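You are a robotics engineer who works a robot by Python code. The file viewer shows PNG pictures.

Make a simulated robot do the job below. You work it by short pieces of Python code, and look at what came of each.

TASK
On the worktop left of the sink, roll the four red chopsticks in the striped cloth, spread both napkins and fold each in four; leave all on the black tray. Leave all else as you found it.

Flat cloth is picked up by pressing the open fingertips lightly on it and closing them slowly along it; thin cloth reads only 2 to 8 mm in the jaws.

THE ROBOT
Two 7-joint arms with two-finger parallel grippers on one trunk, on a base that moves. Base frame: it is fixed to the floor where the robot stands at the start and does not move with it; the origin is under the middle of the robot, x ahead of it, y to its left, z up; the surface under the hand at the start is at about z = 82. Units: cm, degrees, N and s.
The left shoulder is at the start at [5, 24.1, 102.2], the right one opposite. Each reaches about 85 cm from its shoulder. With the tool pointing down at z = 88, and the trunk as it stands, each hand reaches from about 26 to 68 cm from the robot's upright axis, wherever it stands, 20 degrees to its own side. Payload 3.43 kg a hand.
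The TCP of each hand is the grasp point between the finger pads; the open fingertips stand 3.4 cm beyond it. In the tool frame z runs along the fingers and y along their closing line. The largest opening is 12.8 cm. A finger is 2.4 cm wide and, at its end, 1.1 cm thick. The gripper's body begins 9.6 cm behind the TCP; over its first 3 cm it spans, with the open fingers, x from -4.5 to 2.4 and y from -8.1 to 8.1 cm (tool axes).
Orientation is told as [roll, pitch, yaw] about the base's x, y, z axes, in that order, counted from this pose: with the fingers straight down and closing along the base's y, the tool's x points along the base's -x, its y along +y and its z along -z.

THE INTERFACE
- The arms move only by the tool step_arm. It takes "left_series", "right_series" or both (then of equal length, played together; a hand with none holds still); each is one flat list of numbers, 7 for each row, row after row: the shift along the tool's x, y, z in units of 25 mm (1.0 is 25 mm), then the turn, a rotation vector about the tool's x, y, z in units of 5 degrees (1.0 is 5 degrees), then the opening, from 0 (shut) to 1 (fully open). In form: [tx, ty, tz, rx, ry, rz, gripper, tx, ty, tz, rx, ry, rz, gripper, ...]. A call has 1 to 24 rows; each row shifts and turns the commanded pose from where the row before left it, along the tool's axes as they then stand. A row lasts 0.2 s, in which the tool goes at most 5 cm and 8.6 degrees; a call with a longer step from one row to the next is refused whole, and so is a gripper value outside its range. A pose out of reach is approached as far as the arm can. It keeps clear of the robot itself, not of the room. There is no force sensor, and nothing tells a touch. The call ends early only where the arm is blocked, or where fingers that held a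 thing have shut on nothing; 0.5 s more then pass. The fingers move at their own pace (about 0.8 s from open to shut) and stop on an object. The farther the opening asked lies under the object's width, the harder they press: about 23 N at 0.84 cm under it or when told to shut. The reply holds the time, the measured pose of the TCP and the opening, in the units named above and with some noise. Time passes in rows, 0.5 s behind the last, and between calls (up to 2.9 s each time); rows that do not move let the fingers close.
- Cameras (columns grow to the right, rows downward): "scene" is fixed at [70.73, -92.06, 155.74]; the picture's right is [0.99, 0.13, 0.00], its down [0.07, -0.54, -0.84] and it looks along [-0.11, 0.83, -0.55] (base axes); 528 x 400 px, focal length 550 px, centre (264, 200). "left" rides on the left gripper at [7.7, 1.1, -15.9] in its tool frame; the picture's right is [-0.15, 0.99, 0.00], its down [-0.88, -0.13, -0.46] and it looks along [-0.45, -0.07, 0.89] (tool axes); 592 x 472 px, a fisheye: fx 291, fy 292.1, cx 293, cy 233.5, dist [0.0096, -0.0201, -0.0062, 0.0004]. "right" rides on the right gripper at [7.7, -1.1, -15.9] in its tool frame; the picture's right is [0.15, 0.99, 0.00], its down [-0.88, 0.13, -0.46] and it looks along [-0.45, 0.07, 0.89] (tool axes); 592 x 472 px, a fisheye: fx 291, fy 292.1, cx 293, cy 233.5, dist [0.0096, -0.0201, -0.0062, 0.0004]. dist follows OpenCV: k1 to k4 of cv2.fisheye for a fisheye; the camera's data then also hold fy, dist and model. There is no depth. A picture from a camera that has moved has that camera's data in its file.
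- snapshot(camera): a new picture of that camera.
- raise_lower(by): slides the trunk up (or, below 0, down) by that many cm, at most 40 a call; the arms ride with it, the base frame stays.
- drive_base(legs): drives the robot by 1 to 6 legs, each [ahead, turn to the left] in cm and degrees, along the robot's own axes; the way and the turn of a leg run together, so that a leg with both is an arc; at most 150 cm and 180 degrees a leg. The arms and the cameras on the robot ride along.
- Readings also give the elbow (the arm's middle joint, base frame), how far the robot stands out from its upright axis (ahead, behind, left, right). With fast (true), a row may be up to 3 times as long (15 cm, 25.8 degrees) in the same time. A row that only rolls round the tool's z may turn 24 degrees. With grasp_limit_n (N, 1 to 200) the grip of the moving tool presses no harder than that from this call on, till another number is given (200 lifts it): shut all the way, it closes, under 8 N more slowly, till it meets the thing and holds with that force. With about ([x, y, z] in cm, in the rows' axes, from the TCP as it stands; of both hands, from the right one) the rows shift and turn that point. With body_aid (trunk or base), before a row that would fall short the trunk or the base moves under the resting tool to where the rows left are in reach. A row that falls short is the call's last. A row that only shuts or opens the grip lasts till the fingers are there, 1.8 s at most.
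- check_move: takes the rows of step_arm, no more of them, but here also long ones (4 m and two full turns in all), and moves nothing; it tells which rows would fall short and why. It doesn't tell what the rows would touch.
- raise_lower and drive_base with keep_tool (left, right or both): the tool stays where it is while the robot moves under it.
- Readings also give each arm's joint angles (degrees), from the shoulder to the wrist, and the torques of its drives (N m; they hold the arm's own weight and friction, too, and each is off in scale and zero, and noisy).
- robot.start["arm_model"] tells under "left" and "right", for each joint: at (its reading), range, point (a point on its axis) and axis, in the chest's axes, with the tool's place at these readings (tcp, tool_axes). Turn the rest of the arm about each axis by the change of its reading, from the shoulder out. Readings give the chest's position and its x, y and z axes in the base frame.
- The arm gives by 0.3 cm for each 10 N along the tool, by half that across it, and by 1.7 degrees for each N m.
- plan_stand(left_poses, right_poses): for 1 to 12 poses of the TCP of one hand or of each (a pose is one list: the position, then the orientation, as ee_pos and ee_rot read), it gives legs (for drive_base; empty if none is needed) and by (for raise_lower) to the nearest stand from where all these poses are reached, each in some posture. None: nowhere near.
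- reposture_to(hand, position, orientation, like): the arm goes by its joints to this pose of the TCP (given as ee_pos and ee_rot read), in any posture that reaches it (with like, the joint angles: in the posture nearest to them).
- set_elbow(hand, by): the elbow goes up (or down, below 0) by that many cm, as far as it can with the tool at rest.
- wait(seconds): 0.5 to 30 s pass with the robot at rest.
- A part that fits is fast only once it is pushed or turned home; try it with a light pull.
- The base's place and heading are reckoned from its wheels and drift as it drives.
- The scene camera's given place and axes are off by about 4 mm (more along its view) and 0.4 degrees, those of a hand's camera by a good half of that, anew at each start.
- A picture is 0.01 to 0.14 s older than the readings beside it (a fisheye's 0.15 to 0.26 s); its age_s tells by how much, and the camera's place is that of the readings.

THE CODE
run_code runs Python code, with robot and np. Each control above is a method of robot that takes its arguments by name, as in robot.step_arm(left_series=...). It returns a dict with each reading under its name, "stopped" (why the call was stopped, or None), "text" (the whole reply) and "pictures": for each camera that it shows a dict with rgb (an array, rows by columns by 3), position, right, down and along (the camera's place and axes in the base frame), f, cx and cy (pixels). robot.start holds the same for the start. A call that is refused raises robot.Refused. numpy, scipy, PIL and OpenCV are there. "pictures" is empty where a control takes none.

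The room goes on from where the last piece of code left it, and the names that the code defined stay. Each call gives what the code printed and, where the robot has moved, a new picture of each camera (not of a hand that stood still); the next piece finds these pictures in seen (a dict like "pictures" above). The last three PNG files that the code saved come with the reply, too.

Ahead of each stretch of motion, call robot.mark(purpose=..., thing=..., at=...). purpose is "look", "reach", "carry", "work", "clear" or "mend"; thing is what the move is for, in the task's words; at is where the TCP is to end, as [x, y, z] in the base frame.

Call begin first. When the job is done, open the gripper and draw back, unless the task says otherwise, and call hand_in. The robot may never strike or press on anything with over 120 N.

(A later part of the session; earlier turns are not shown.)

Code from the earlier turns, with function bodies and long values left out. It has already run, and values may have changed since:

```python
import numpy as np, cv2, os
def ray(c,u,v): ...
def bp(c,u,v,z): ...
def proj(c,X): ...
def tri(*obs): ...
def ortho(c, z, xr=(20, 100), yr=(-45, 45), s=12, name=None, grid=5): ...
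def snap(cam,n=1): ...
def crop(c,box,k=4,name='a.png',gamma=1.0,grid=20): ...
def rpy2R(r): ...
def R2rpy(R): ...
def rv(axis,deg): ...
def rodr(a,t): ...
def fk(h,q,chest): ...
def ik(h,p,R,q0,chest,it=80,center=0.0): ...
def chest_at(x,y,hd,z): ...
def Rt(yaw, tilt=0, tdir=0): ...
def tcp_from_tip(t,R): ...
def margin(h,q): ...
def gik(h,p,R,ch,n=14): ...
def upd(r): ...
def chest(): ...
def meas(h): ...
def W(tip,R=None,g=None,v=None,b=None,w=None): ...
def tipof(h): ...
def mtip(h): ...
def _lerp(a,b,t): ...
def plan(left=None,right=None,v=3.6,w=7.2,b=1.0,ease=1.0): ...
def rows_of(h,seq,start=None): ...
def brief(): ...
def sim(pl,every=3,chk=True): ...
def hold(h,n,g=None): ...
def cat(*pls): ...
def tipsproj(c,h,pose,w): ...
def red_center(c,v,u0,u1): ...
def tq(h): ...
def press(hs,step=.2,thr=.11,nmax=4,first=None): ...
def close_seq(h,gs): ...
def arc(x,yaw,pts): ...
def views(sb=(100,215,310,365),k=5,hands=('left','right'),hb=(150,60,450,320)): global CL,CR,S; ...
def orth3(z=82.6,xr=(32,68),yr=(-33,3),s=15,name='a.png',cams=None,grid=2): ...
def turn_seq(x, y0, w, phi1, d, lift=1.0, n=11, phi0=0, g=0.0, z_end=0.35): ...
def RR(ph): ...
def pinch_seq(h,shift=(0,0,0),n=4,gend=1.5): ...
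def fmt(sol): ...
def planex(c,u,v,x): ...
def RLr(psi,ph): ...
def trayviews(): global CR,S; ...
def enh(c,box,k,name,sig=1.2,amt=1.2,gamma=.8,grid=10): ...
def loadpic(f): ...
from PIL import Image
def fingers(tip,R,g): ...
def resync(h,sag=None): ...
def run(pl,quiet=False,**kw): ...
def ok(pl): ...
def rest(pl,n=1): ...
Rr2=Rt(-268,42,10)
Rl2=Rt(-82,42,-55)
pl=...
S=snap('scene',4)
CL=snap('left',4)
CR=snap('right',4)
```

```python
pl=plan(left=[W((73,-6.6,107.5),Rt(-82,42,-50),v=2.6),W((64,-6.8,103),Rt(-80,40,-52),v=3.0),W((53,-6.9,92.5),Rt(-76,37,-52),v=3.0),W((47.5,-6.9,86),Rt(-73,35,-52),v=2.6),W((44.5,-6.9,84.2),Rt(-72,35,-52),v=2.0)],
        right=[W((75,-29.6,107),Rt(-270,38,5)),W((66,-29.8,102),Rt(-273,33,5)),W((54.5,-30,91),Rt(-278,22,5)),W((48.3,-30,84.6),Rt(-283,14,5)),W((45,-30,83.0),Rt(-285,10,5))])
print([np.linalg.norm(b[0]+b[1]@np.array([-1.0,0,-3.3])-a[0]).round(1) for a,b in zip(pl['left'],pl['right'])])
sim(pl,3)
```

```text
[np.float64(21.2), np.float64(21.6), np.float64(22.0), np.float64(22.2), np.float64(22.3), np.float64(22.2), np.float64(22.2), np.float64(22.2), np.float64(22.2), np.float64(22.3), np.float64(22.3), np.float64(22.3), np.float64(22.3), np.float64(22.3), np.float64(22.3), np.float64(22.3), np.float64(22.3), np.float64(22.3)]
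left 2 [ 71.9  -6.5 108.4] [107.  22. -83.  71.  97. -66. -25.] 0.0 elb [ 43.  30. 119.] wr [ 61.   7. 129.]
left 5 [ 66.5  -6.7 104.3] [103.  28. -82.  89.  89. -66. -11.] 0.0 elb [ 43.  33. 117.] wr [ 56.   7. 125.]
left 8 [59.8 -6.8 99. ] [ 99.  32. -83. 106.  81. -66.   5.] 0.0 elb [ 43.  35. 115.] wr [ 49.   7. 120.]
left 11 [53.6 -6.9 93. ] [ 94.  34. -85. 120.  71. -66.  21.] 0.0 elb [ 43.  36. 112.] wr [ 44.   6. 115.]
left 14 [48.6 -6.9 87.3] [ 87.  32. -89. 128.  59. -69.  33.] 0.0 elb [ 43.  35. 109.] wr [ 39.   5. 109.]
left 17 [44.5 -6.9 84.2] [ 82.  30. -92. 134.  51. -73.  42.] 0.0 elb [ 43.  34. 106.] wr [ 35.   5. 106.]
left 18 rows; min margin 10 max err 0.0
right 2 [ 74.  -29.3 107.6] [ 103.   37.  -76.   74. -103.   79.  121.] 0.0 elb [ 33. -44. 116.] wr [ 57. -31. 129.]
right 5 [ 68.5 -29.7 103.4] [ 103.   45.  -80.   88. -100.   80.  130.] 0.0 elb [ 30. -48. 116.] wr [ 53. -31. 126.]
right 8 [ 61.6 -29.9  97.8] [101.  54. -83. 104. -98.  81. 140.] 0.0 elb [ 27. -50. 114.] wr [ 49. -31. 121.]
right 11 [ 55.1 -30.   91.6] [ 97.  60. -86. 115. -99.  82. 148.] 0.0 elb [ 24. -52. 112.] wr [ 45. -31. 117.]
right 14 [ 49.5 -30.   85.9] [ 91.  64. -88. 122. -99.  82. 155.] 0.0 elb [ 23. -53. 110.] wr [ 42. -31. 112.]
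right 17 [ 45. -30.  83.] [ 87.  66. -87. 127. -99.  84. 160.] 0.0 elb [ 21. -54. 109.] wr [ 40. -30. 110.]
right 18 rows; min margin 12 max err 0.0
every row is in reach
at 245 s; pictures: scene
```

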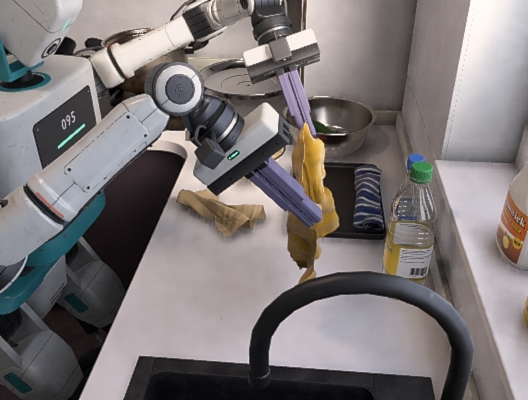

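```python
robot.mark(purpose='work',thing='yellow napkin',at=list(tcp_from_tip(pl['right'][-1][0],pl['right'][-1][1])))
run(rest(pl,1))
S=snap('scene',2); CL=snap('left',2); CR=snap('right',2)
enh(S,(120,210,360,370),4,'a.png',grid=20)
orth3(82.6,(36,80),(-36,4),12,'b.png')
```

```text
left tip [44.43 -6.68 84.  ] err [-0.07  0.22 -0.2 ] rot [13.6, -32.9, -76.2] w 0.19 q [98.8, 28.2, -107.5, 134.9, 51.3, -60.4, 53.1] elb [43.7, 33.3, 113.9]
right tip [ 44.8  -30.02  82.95] err [-0.2  -0.02 -0.05] rot [-9.7, -3.5, 75.3] w 0.17 q [77.3, 66.3, -77.0, 127.4, -101.0, 87.5, 159.6] elb [21.1, -53.7, 107.5]
t 248.6 chest [7.25, -0.41, 110.15]
at 249 s; pictures: scene, right, left, a.png, b.png
```

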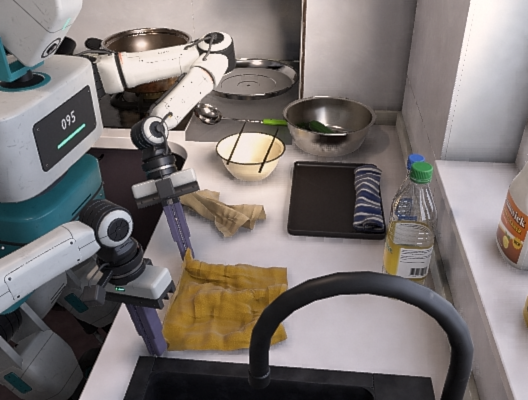

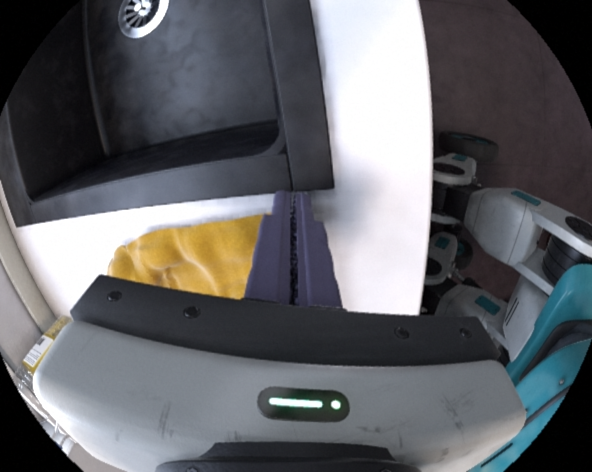

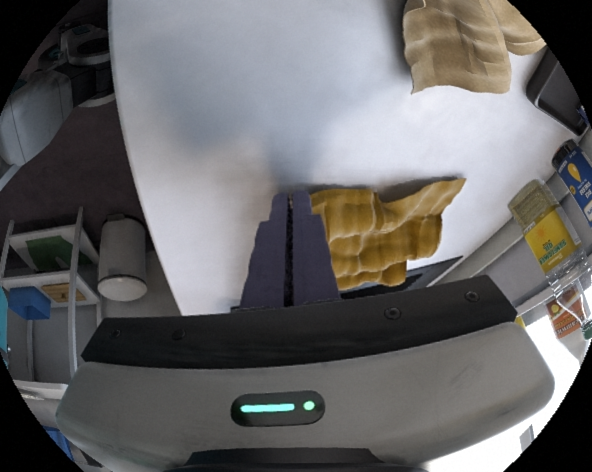

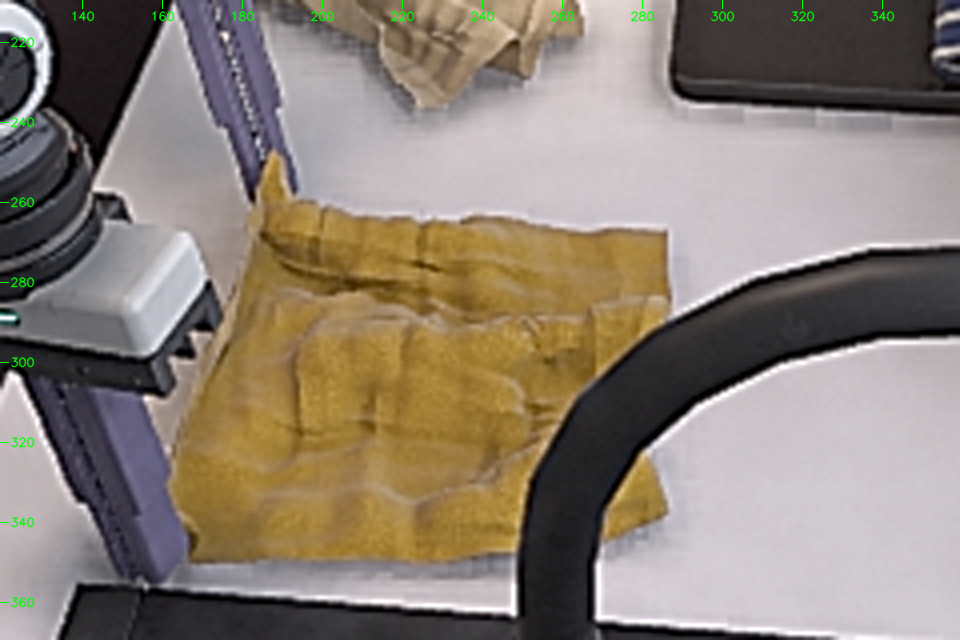

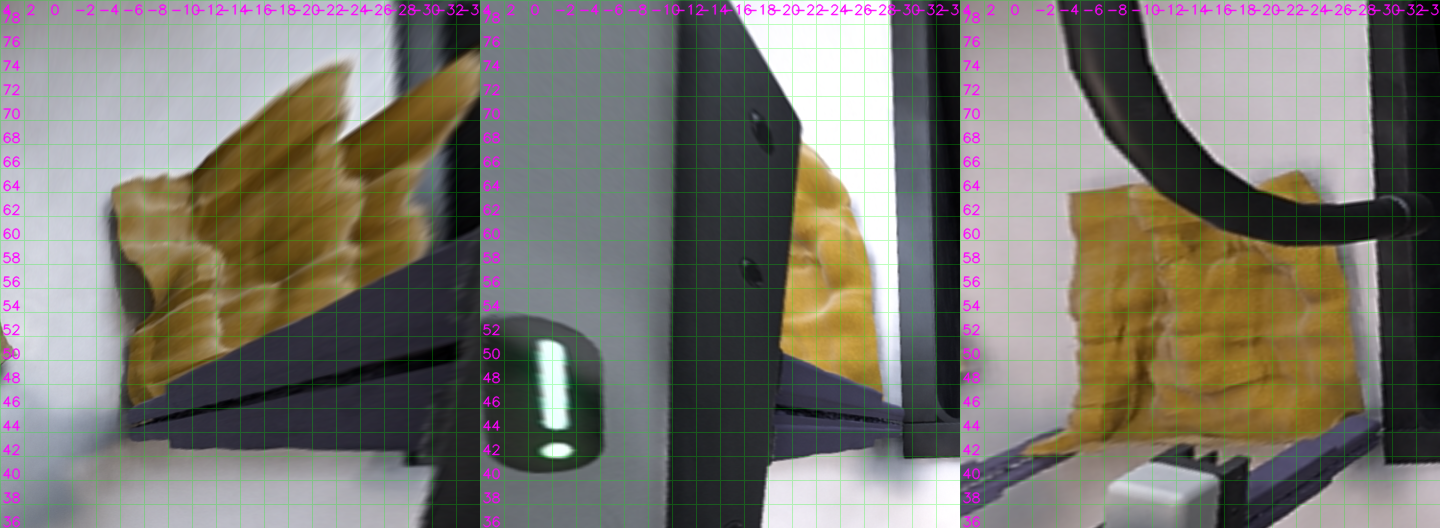

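```python
Rr3=Rt(-180,0,0); 
pl0=plan(left=[W((44.3,-6.5,84.2),g=3.2,b=0),W((42.0,-3.0,86.5),g=3.2,v=2.2),W((48,-1,95),Rt(-60,28,-55),g=2.5),W((63,-4,95),Rt(-25,15,-60),g=0.0)],
        right=[W((45,-30.3,83.0),g=3.2,b=0),W((44,-33.5,85.5),g=3.2,v=2.2),W((49,-33,94),Rt(-272,5,5),g=2.5),W((63,-27,95),Rt(-235,0,0),g=0.0)])
sim(pl0,2)
```

```text
left 1 [43.8 -5.8 84.7] [  96.   31. -103.  137.   52.  -64.   50.] 0.0 elb [ 43.  34. 112.] wr [ 34.   6. 107.]
left 3 [42.9 -3.1 87.3] [ 97.  37. -98. 142.  59. -67.  48.] 0.0 elb [ 42.  38. 113.] wr [ 34.   9. 110.]
left 5 [46.1 -1.6 92.3] [102.  40. -89. 134.  80. -69.  39.] 0.0 elb [ 41.  39. 115.] wr [ 38.   9. 116.]
left 7 [50.7 -1.5 95. ] [103.  37. -86. 119.  90. -74.  37.] 0.0 elb [ 41.  38. 116.] wr [ 44.   8. 119.]
left 9 [56.2 -2.6 95. ] [103.  30. -87. 102.  94. -78.  39.] 0.0 elb [ 43.  34. 116.] wr [ 51.   5. 120.]
left 11 [61.6 -3.7 95. ] [102.  21. -87.  81.  97. -82.  39.] 0.0 elb [ 44.  29. 116.] wr [ 58.   3. 121.]
left 12 [63. -4. 95.] [101.  18. -87.  75.  98. -84.  39.] 0.0 elb [ 45.  28. 116.] wr [ 59.   2. 121.]
left 13 rows; min margin 2 max err 0.0
right 1 [ 44.8 -30.9  83.5] [  79.   68.  -77.  127. -100.   88.  158.] 0.0 elb [ 20. -54. 108.] wr [ 40. -31. 110.]
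right 3 [ 44.6 -33.2  86.2] [ 83.  71. -77. 125. -94.  90. 152.] 0.0 elb [ 19. -55. 109.] wr [ 40. -34. 113.]
right 5 [ 47.4 -33.2  91.3] [ 94.  64. -79. 114. -87.  97. 141.] 0.0 elb [ 23. -53. 112.] wr [ 44. -33. 118.]
right 7 [ 51.5 -31.9  94.2] [102.  54. -86. 101. -82.  99. 128.] 0.0 elb [ 27. -51. 115.] wr [ 50. -32. 121.]
right 9 [ 56.6 -29.7  94.5] [106.  43. -93.  86. -80.  96. 110.] 0.0 elb [ 31. -47. 117.] wr [ 56. -30. 122.]
right 11 [ 61.7 -27.5  94.9] [107.  30. -97.  67. -77.  96.  89.] 0.0 elb [ 35. -41. 118.] wr [ 62. -28. 122.]
right 12 [ 63. -27.  95.] [107.  27. -99.  61. -76.  96.  84.] 0.0 elb [ 36. -40. 118.] wr [ 63. -27. 122.]
right 13 rows; min margin 13 max err 0.0
every row is in reach
at 249 s; pictures: scene
```

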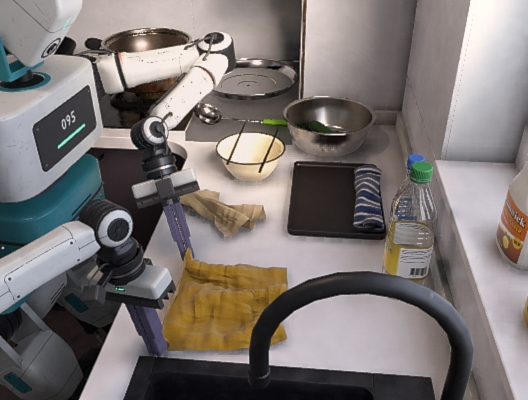

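```python
pl0=plan(left=[W((44.3,-6.5,84.2),g=3.2,b=0),W((43.0,-2.6,86.8),Rt(-72,32,-56),g=3.2,v=2.0),W((49,-1,95),Rt(-58,26,-57),g=2.5),W((63,-5,94),Rt(-25,14,-60),g=0.0)],
        right=[W((45,-30.3,83.0),g=3.2,b=0),W((44,-33.5,85.5),g=3.2,v=2.0),W((49,-33,94),Rt(-275,5,5),g=2.5),W((63,-25,94),Rt(-270,0,0),g=0.0)])
pl0=cat({h:hold(h,1,1.6)+hold(h,1,3.2) for h in('left','right')},pl0)
pl0['left'][2]=(pl0['left'][2][0],pl0['left'][2][1],3.2); pl0['right'][2]=(pl0['right'][2][0],pl0['right'][2][1],3.2)
for h in pl0: print([round(x[2],1) for x in pl0[h]])
ok(pl0)
robot.mark(purpose='clear',thing='yellow napkin',at=list(tcp_from_tip(pl0['right'][-1][0],pl0['right'][-1][1])))
run(rest(pl0,1))
S=snap('scene',3); CL=snap('left',3); CR=snap('right',3)
enh(S,(120,210,360,370),4,'a.png',grid=20)
orth3(82.6,(36,76),(-36,4),13,'b.png')
```

```text
[1.6, 3.2, 3.2, np.float64(3.2), np.float64(3.2), np.float64(3.2), np.float64(3.0), np.float64(2.8), np.float64(2.5), np.float64(2.1), np.float64(1.7), np.float64(1.2), np.float64(0.7), np.float64(0.2), np.float64(0.0)]
[1.6, 3.2, 3.2, np.float64(3.2), np.float64(3.2), np.float64(3.2), np.float64(3.0), np.float64(2.8), np.float64(2.5), np.float64(2.1), np.float64(1.7), np.float64(1.2), np.float64(0.7), np.float64(0.2), np.float64(0.0)]
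left tip [62.91 -4.71 93.69] err [-0.09  0.29 -0.31] rot [-8.3, -11.3, -24.1] w 0.0 q [107.4, 15.6, -99.2, 73.7, 106.9, -76.7, 37.5] elb [44.1, 26.7, 119.0]
right tip [ 62.76 -25.07  94.04] err [-0.24 -0.07  0.04] rot [-0.2, 0.1, 90.1] w 0.0 q [97.2, 25.7, -81.4, 63.8, -89.4, 103.2, 123.0] elb [37.1, -39.3, 114.1]
t 252.9 chest [7.25, -0.42, 110.15]
at 253 s; pictures: scene, right, left, a.png, b.png
```

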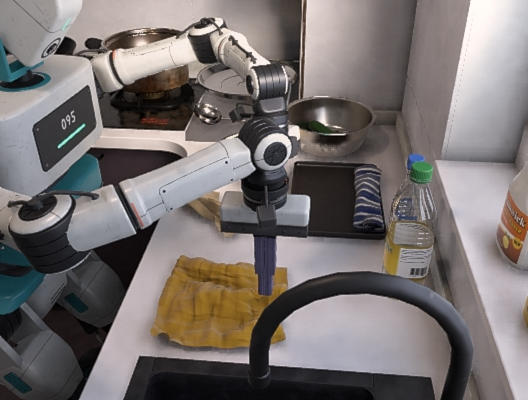

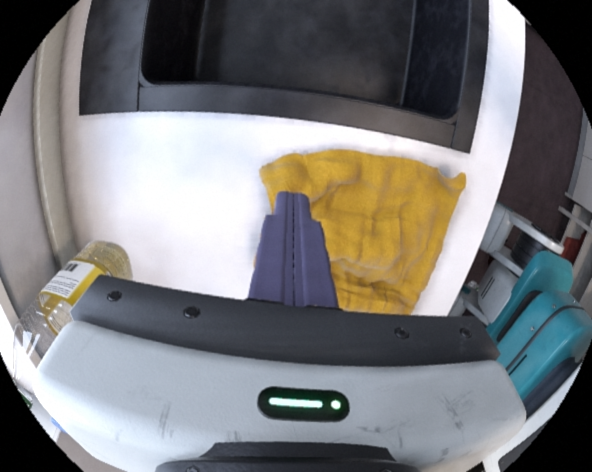

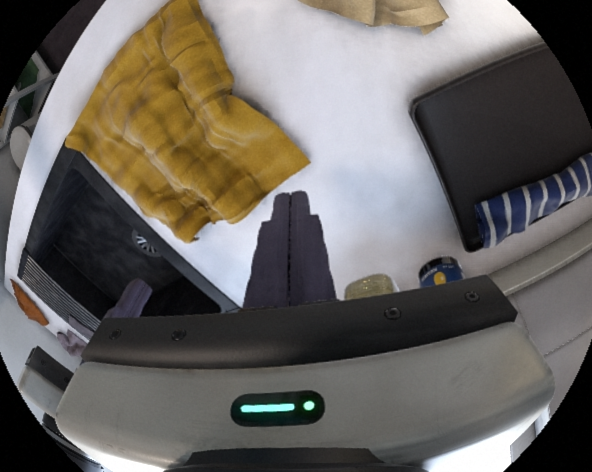

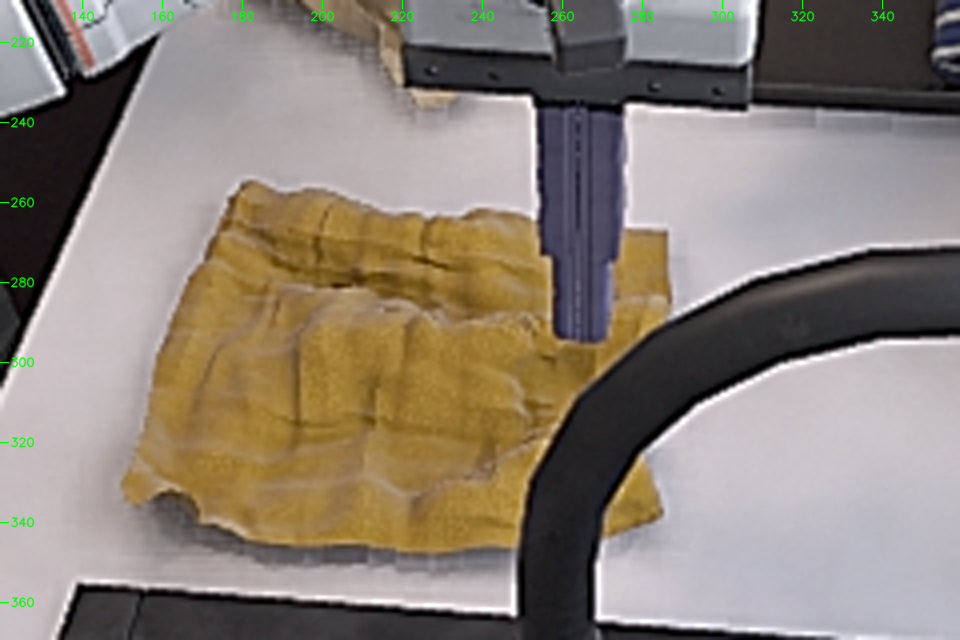

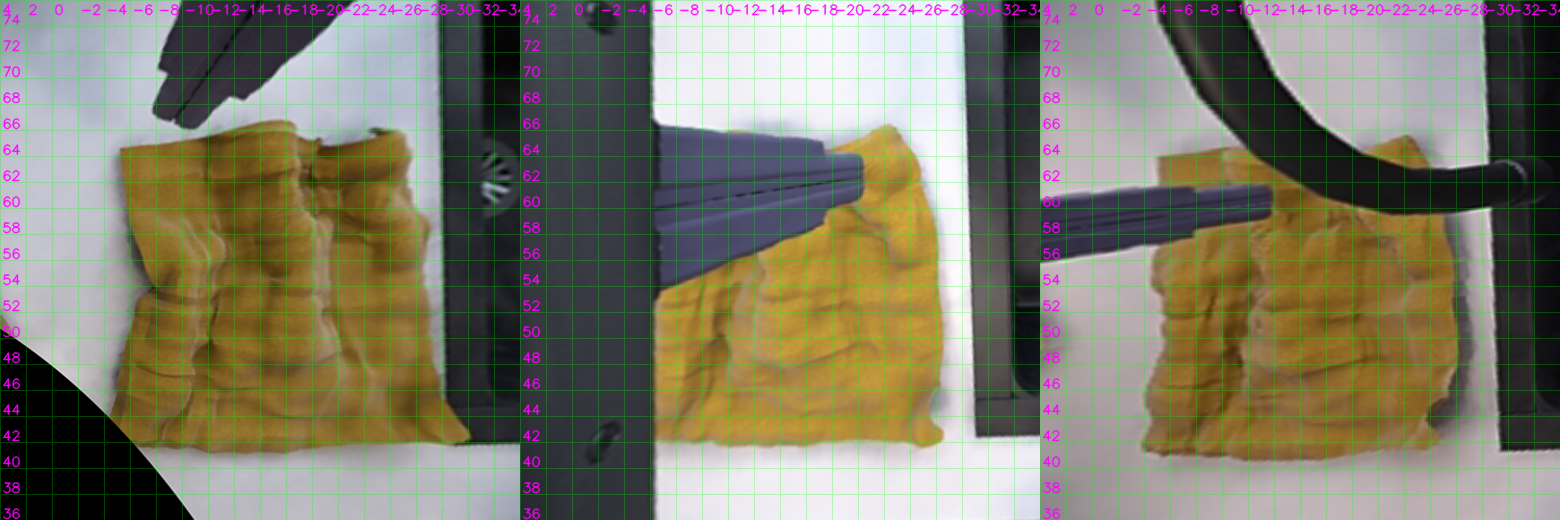

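```python
S=snap('scene',6); CL=snap('left',6); CR=snap('right',6)
enh(CL,(50,0,330,255),4,'a.png',grid=20,gamma=.65)
enh(CR,(245,135,480,320),5,'b.png',grid=20,gamma=1.2)
print(tri((CL,311,161),(S,286,267)))
print(tri((CL,188,243),(CR,260,172),(S,285,338)))
print(tri((CL,65,143),(CR,465,175),(S,150,334)))
```

```text
(array([64.17, -5.08, 82.83]), [np.float64(0.28835237389846097), np.float64(0.28835237389846674)])
(array([ 65.74, -25.02,  83.92]), [np.float64(0.43169119039294596), np.float64(0.6622761749833035), np.float64(0.34173489261693896)])
(array([ 43.16, -28.67,  84.91]), [np.float64(0.13409726483190104), np.float64(0.47191142890541615), np.float64(0.4952995861518113)])
at 253 s; pictures: a.png, b.png
```

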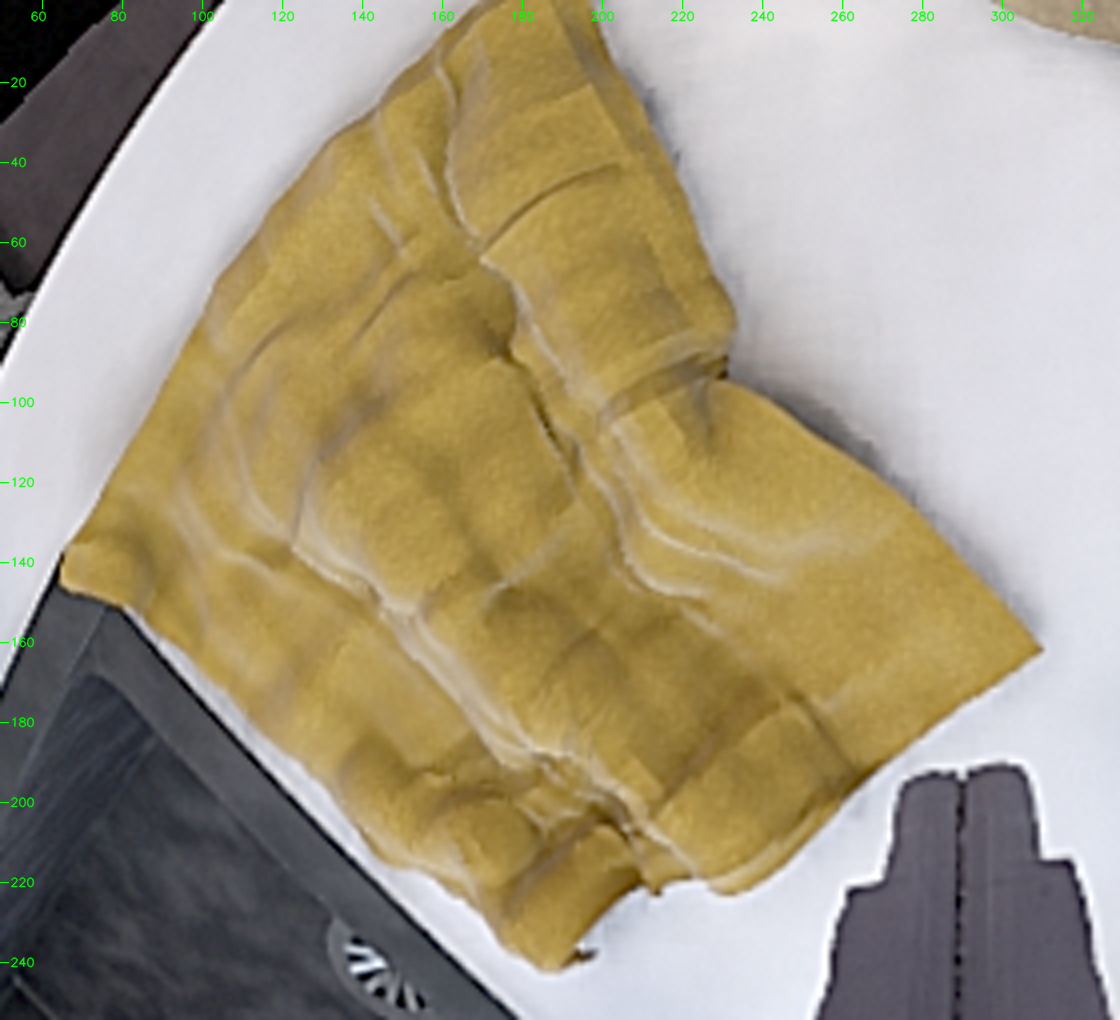

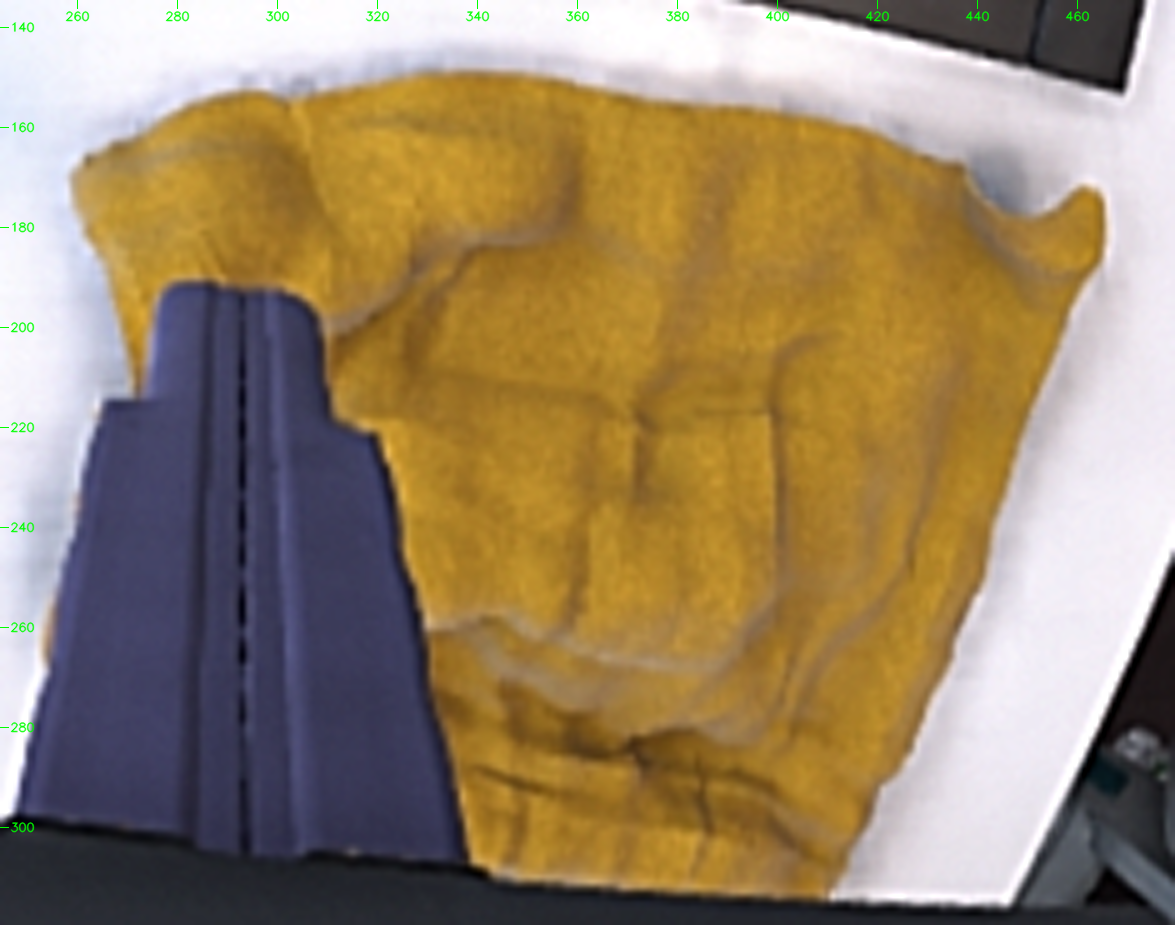

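```python
Rl=Rt(-90,4,-90); Rr=Rt(-270,0,0)
plA=plan(left=[W((61.5,-8.3,87),Rl),W((61.5,-8.3,83.0),Rl,v=2),W((61.5,-8.3,82.4),Rl,v=.7)],right=[W((61,-22.6,88),Rr),W((61,-22.6,82.7),Rr,v=2),W((61,-22.6,82.03),Rr,v=.7)])
sim(plA,3)
```

```text
left 2 [62.6 -5.9 92.1] [101.  12. -92.  69. 102. -82.  20.] 0.0 elb [ 45.  25. 116.] wr [ 61.  -1. 119.]
left 5 [62.1 -6.9 89.9] [ 98.   8. -90.  64.  99. -86.  -2.] 0.0 elb [ 45.  22. 114.] wr [ 61.  -3. 117.]
left 8 [61.6 -8.  87.6] [ 95.   3. -90.  58.  97. -88. -23.] 0.0 elb [ 45.  20. 113.] wr [ 62.  -6. 114.]
left 11 [61.5 -8.3 83.8] [ 91.   2. -91.  57.  94. -86. -29.] 0.0 elb [ 45.  19. 111.] wr [ 61.  -6. 111.]
left 13 [61.5 -8.3 82.4] [ 89.   2. -91.  57.  92. -86. -29.] 0.0 elb [ 45.  19. 110.] wr [ 61.  -6. 109.]
left 14 rows; min margin 25 max err 0.0
right 2 [ 62.5 -24.4  92.4] [102.  26. -93.  66. -81.  96. 124.] 0.0 elb [ 37. -39. 116.] wr [ 62. -24. 119.]
right 5 [ 61.8 -23.6  90.5] [103.  27. -99.  69. -78.  91. 126.] 0.0 elb [ 36. -40. 116.] wr [ 62. -24. 117.]
right 8 [ 61.2 -22.8  88.5] [ 103.   27. -102.   72.  -77.   88.  128.] 0.0 elb [ 36. -40. 116.] wr [ 61. -23. 116.]
right 11 [ 61.  -22.6  83.7] [  98.   27. -103.   74.  -80.   83.  130.] 0.0 elb [ 37. -40. 114.] wr [ 61. -23. 111.]
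right 13 [ 61.  -22.6  82. ] [  96.   27. -102.   74.  -82.   82.  130.] 0.0 elb [ 37. -40. 113.] wr [ 61. -23. 109.]
right 14 rows; min margin 14 max err 0.0
every row is in reach
at 253 s; pictures: scene
```

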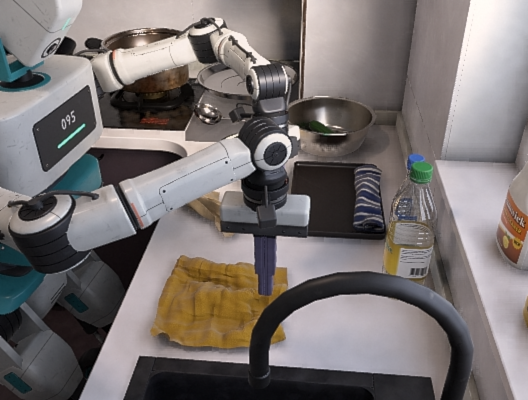

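```python
robot.mark(purpose='work',thing='yellow napkin',at=list(tcp_from_tip(plA['right'][-1][0],Rr)))
run(rest(plA,1))
S=snap('scene',2); CL=snap('left',2); CR=snap('right',2)
enh(S,(120,210,360,370),4,'a.png',grid=20)
print(tq('left'),tq('right'))
```

```text
left tip [61.39 -8.05 82.23] err [-0.11  0.25 -0.17] rot [-0.4, -4.0, -90.0] w 0.0 q [94.8, 1.4, -101.6, 57.6, 102.7, -79.7, -29.7] elb [45.3, 18.9, 112.4]
right tip [ 60.83 -22.64  82.16] err [-0.17 -0.04  0.13] rot [-0.3, 0.0, 90.1] w 0.0 q [85.7, 28.4, -85.0, 74.7, -94.6, 91.7, 130.4] elb [36.6, -40.6, 108.3]
t 256.1 chest [7.22, -0.41, 110.22]
[15.43  0.77  5.79 -1.23 -0.14 -0.01  0.07] [17.38 -0.14  7.02  0.47  0.01 -0.01 -0.02]
at 256 s; pictures: scene, right, left, a.png
```

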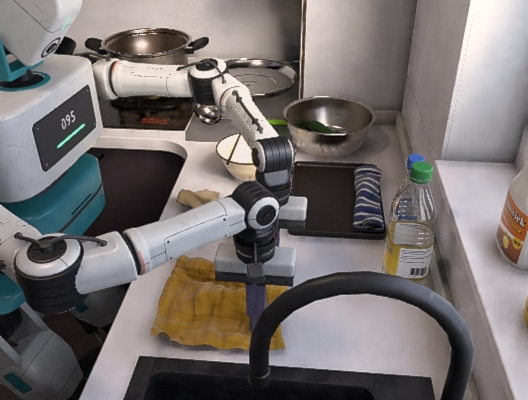

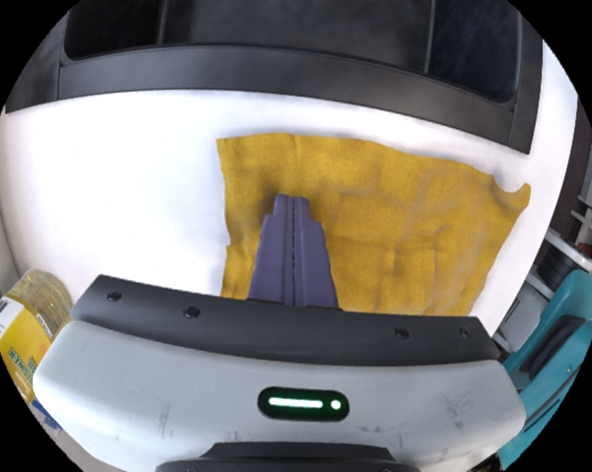

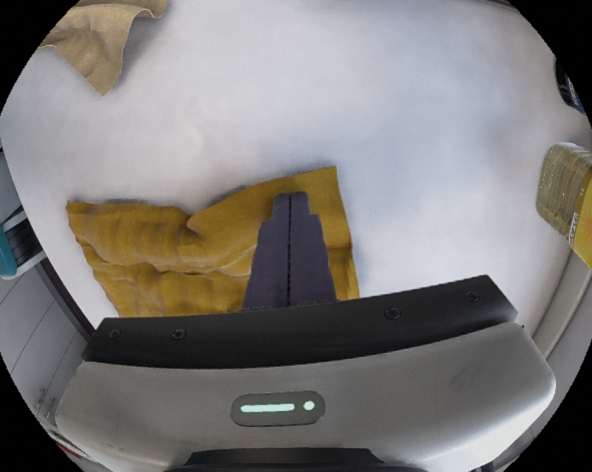

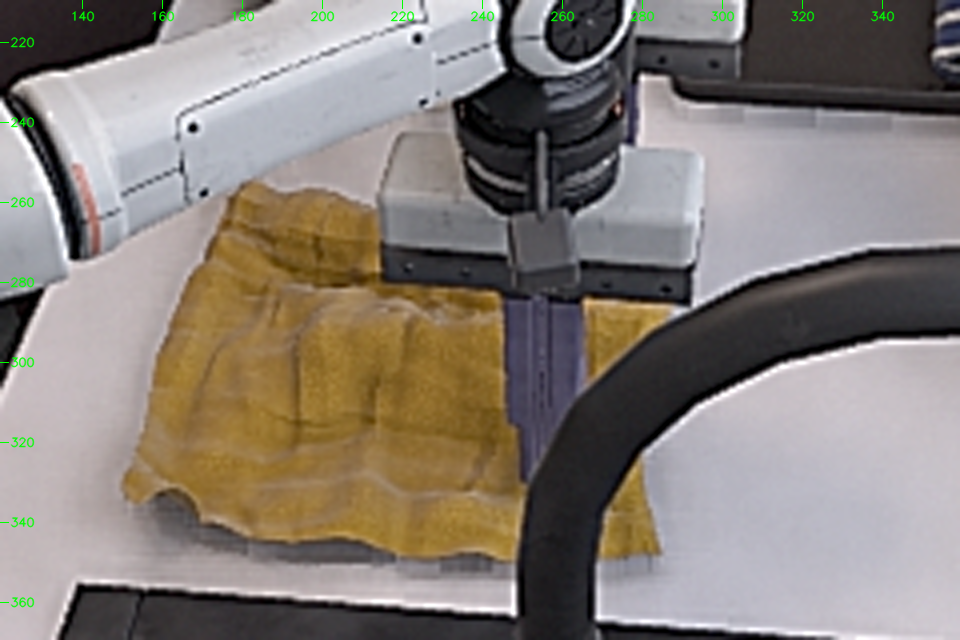

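```python
pl=plan(left=[W((62.6,-5.9,82.4),v=.8)],right=[W((61.8,-24.0,82.03),v=.8)])
run(rest(pl,1))
S=snap('scene',2); CL=snap('left',2); CR=snap('right',2)
enh(S,(120,210,360,370),4,'a.png',grid=20)
orth3(82.4,(36,76),(-36,4),13,'b.png')
print(tq('left'),tq('right'))
```

```text
left tip [62.47 -5.7  82.23] err [-0.13  0.2  -0.17] rot [-0.4, -4.2, -90.0] w 0.0 q [94.6, 4.8, -101.1, 58.8, 102.1, -80.0, -31.8] elb [45.5, 20.7, 112.3]
right tip [ 61.56 -23.97  82.16] err [-0.24  0.03  0.13] rot [-0.2, -0.1, 90.1] w 0.0 q [85.8, 28.8, -84.9, 72.3, -94.5, 91.6, 127.6] elb [36.49, -40.8, 108.3]
t 257.5 chest [7.21, -0.42, 110.21]
[15.21  1.82  5.12 -1.38 -0.35 -0.28  0.06] [17.07  0.66  6.44 -0.07 -0.38  0.24  0.  ]
at 257 s; pictures: scene, right, left, a.png, b.png
```

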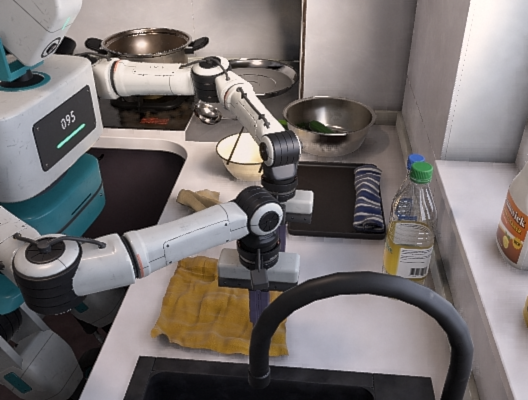

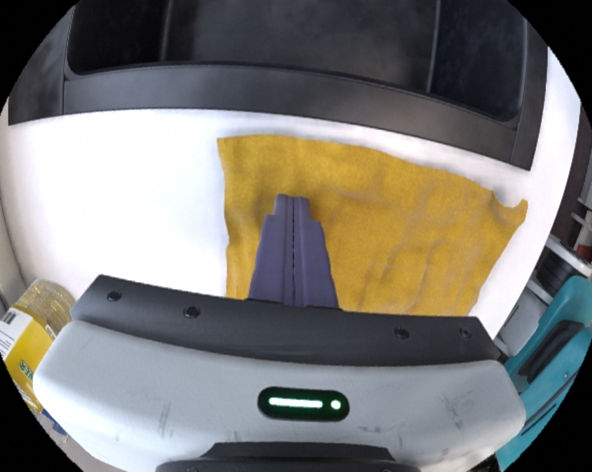

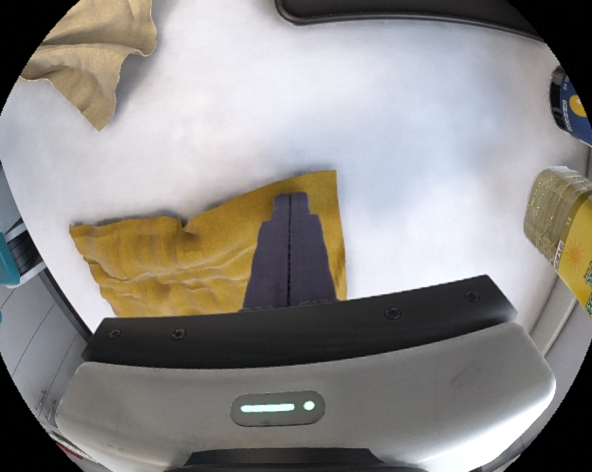

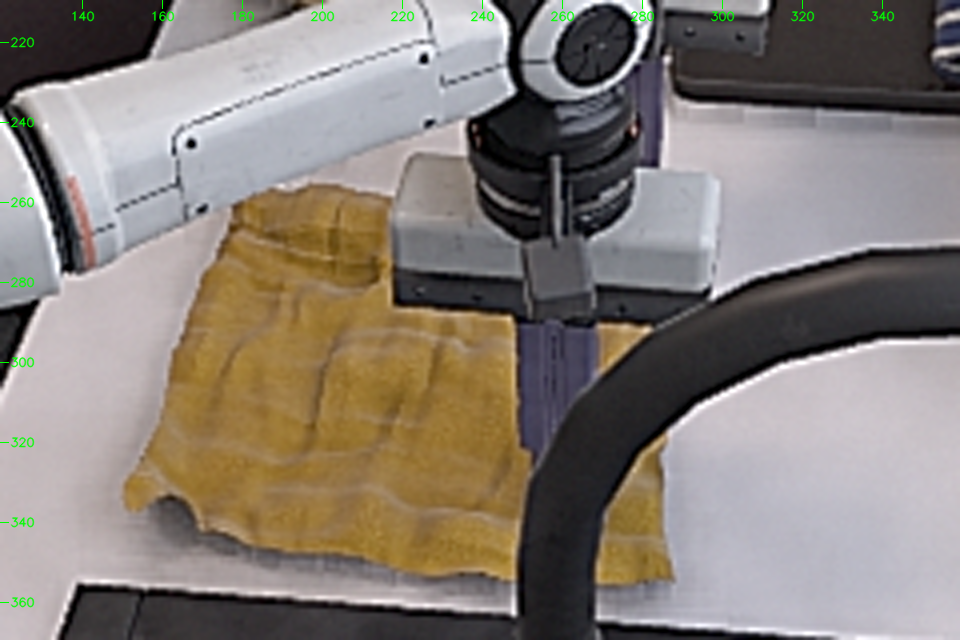

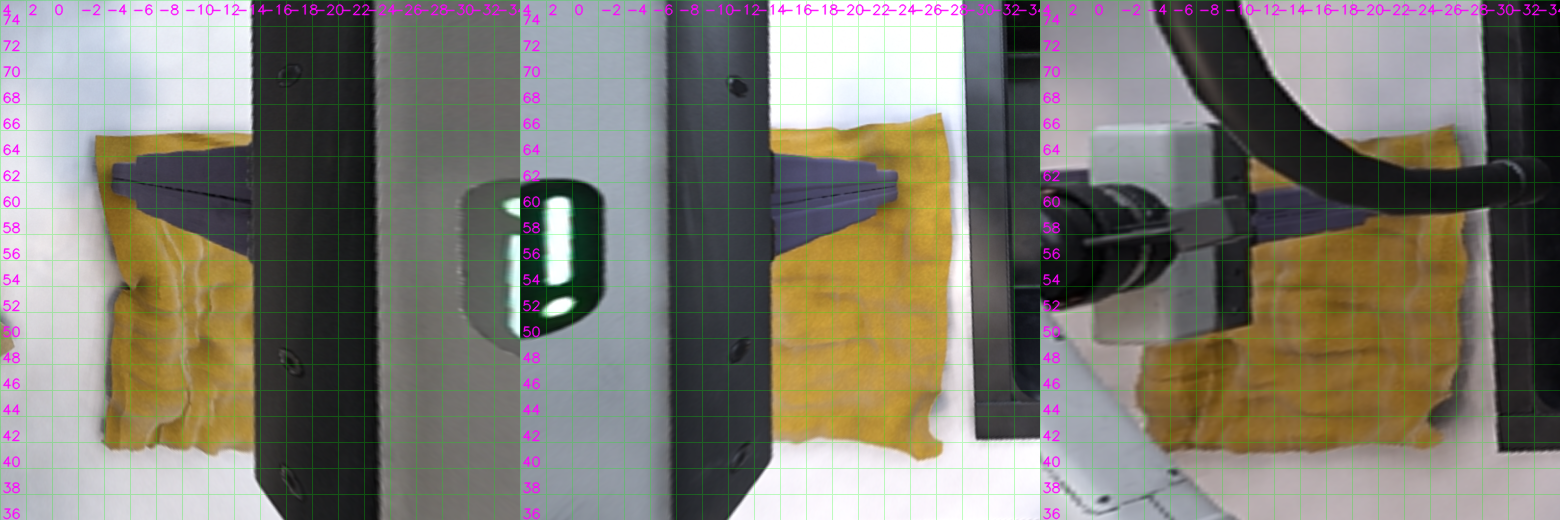

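```python
pl=plan(left=[W((62.2,-5.9,85.5),g=0,v=2.5),W((54.5,-6.9,87),g=5.0),W((52.6,-7.1,83.2),g=5.6,v=2),W((52.6,-7.1,82.4),g=5.6,v=.7)],
        right=[W((61.4,-24.0,85.2),g=0,v=2.5),W((50,-25.2,87.5),g=5.0),W((48.3,-25.4,82.9),g=5.6,v=2),W((48.3,-25.4,82.03),g=5.6,v=.7)])
sim(pl,3)
robot.mark(purpose='work',thing='yellow napkin',at=list(tcp_from_tip(pl['right'][-1][0],Rr)))
run(rest(ok(pl),1))
S=snap('scene',2); CL=snap('left',2); CR=snap('right',2)
orth3(82.4,(36,76),(-36,4),13,'b.png')
print(tq('left'),tq('right'))
```

```text
left 2 [59.8 -6.2 86. ] [ 96.   7. -94.  67.  98. -85. -25.] 0.0 elb [ 45.  22. 113.] wr [ 60.  -4. 113.]
left 5 [54.2 -6.9 86.1] [ 96.  10. -93.  82.  97. -85. -13.] 0.0 elb [ 45.  24. 113.] wr [ 54.  -5. 113.]
left 8 [52.6 -7.1 82.7] [ 93.  11. -95.  86.  94. -82. -10.] 0.0 elb [ 46.  24. 112.] wr [ 53.  -5. 110.]
left 9 [52.6 -7.1 82.4] [ 92.  11. -94.  86.  93. -82. -10.] 0.0 elb [ 46.  24. 111.] wr [ 53.  -5. 109.]
left 10 rows; min margin 28 max err 0.0
right 2 [ 57.9 -24.4  85.9] [ 94.  35. -91.  84. -87.  91. 133.] 0.0 elb [ 35. -43. 112.] wr [ 58. -24. 113.]
right 5 [ 49.8 -25.2  86.4] [100.  46. -97. 105. -83.  89. 143.] 0.0 elb [ 30. -48. 114.] wr [ 50. -25. 113.]
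right 8 [ 48.3 -25.4  82.3] [  97.   48. -100.  110.  -87.   84.  145.] 0.0 elb [ 30. -49. 112.] wr [ 48. -25. 109.]
right 9 [ 48.3 -25.4  82. ] [  96.   48. -100.  109.  -88.   84.  145.] 0.0 elb [ 30. -49. 112.] wr [ 48. -25. 109.]
right 10 rows; min margin 23 max err 0.0
every row is in reach
left tip [52.46 -6.89 82.23] err [-0.14  0.21 -0.17] rot [0.1, -4.1, -89.9] w 5.51 q [99.3, 10.3, -103.4, 86.6, 100.6, -75.0, -10.2] elb [45.3, 23.71, 114.5]
right tip [ 48.12 -25.49  82.16] err [-0.18 -0.09  0.13] rot [-0.1, 0.2, 90.0] w 5.34 q [83.4, 48.8, -83.4, 110.1, -93.7, 93.1, 145.4] elb [29.4, -48.9, 107.7]
t 260.5 chest [7.23, -0.41, 109.98]
[14.11  1.69  7.12 -0.94 -0.04  0.04  0.09] [13.13 -0.32  6.79 -0.28 -0.09 -0.01 -0.07]
at 261 s; pictures: scene, right, left, b.png
```

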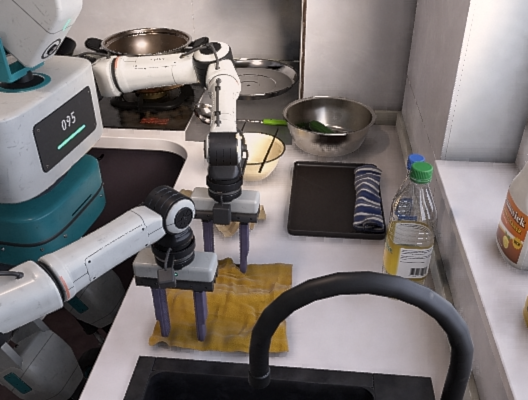

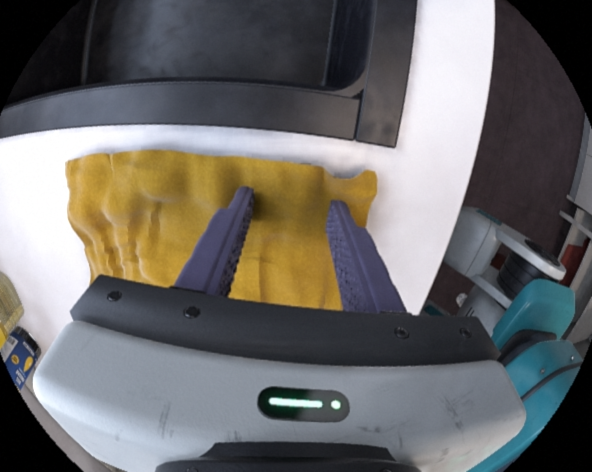

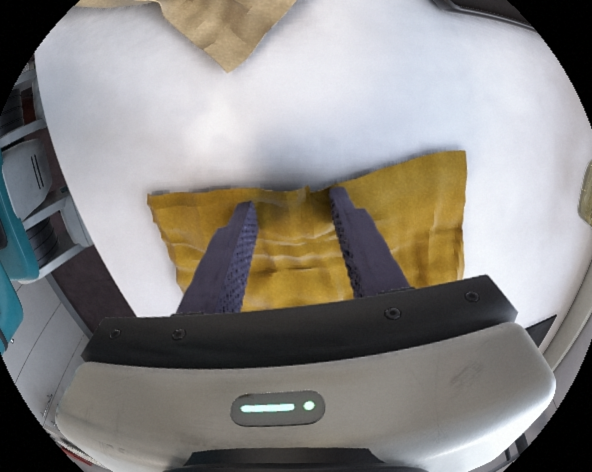

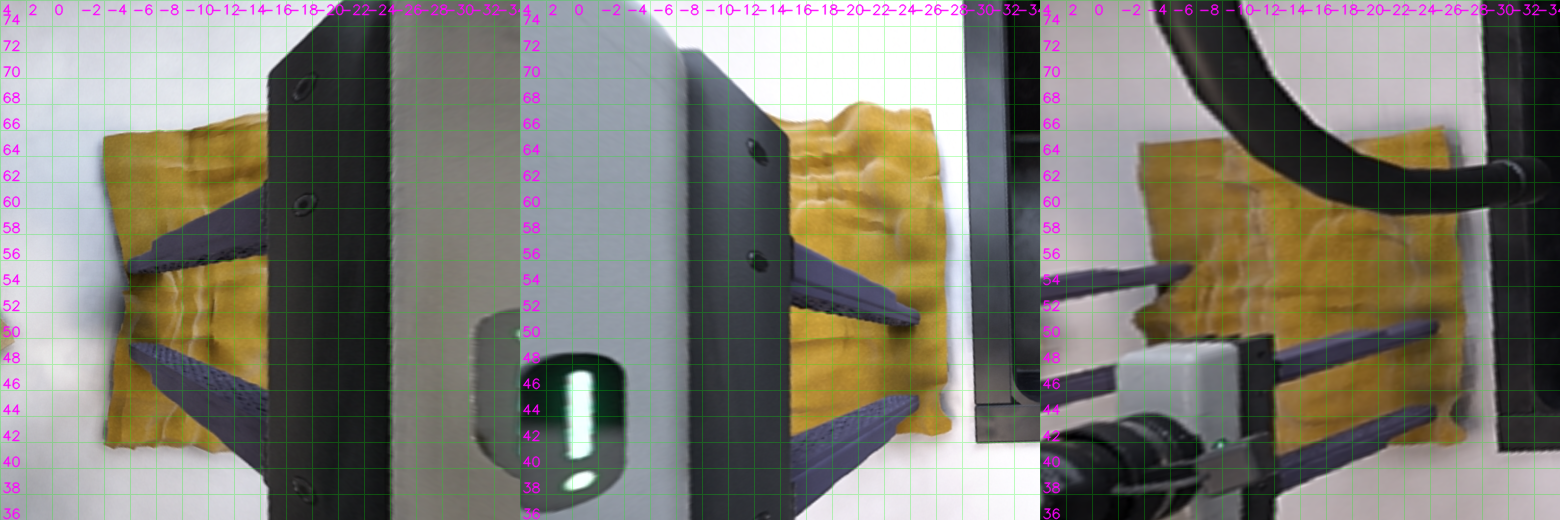

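```python
pl=plan(left=[W((52.6,-5.0,82.4),g=8.4,v=.6)],right=[W((48.2,-26.5,82.03),g=7.0,v=.6)])
run(rest(pl,1))
S=snap('scene',2); CL=snap('left',2); CR=snap('right',2)
orth3(82.4,(36,76),(-36,4),13,'b.png')
print(tq('left'),tq('right'))
```

```text
left tip [52.51 -4.71 82.2 ] err [-0.09  0.29 -0.2 ] rot [0.1, -4.3, -90.0] w 8.4 q [99.4, 14.4, -103.4, 90.3, 99.9, -74.8, -10.6] elb [45.2, 26.0, 114.5]
right tip [ 48.04 -26.51  82.16] err [-0.16 -0.01  0.13] rot [-0.1, 0.1, 90.0] w 6.83 q [83.3, 50.5, -83.2, 110.3, -93.6, 93.0, 143.8] elb [28.7, -49.5, 107.7]
t 262.1 chest [7.24, -0.4, 109.98]
[14.4   1.38  6.99 -0.87 -0.03 -0.06  0.08] [12.9   0.18  6.64 -0.63 -0.11  0.27 -0.09]
at 262 s; pictures: scene, right, left, b.png
```

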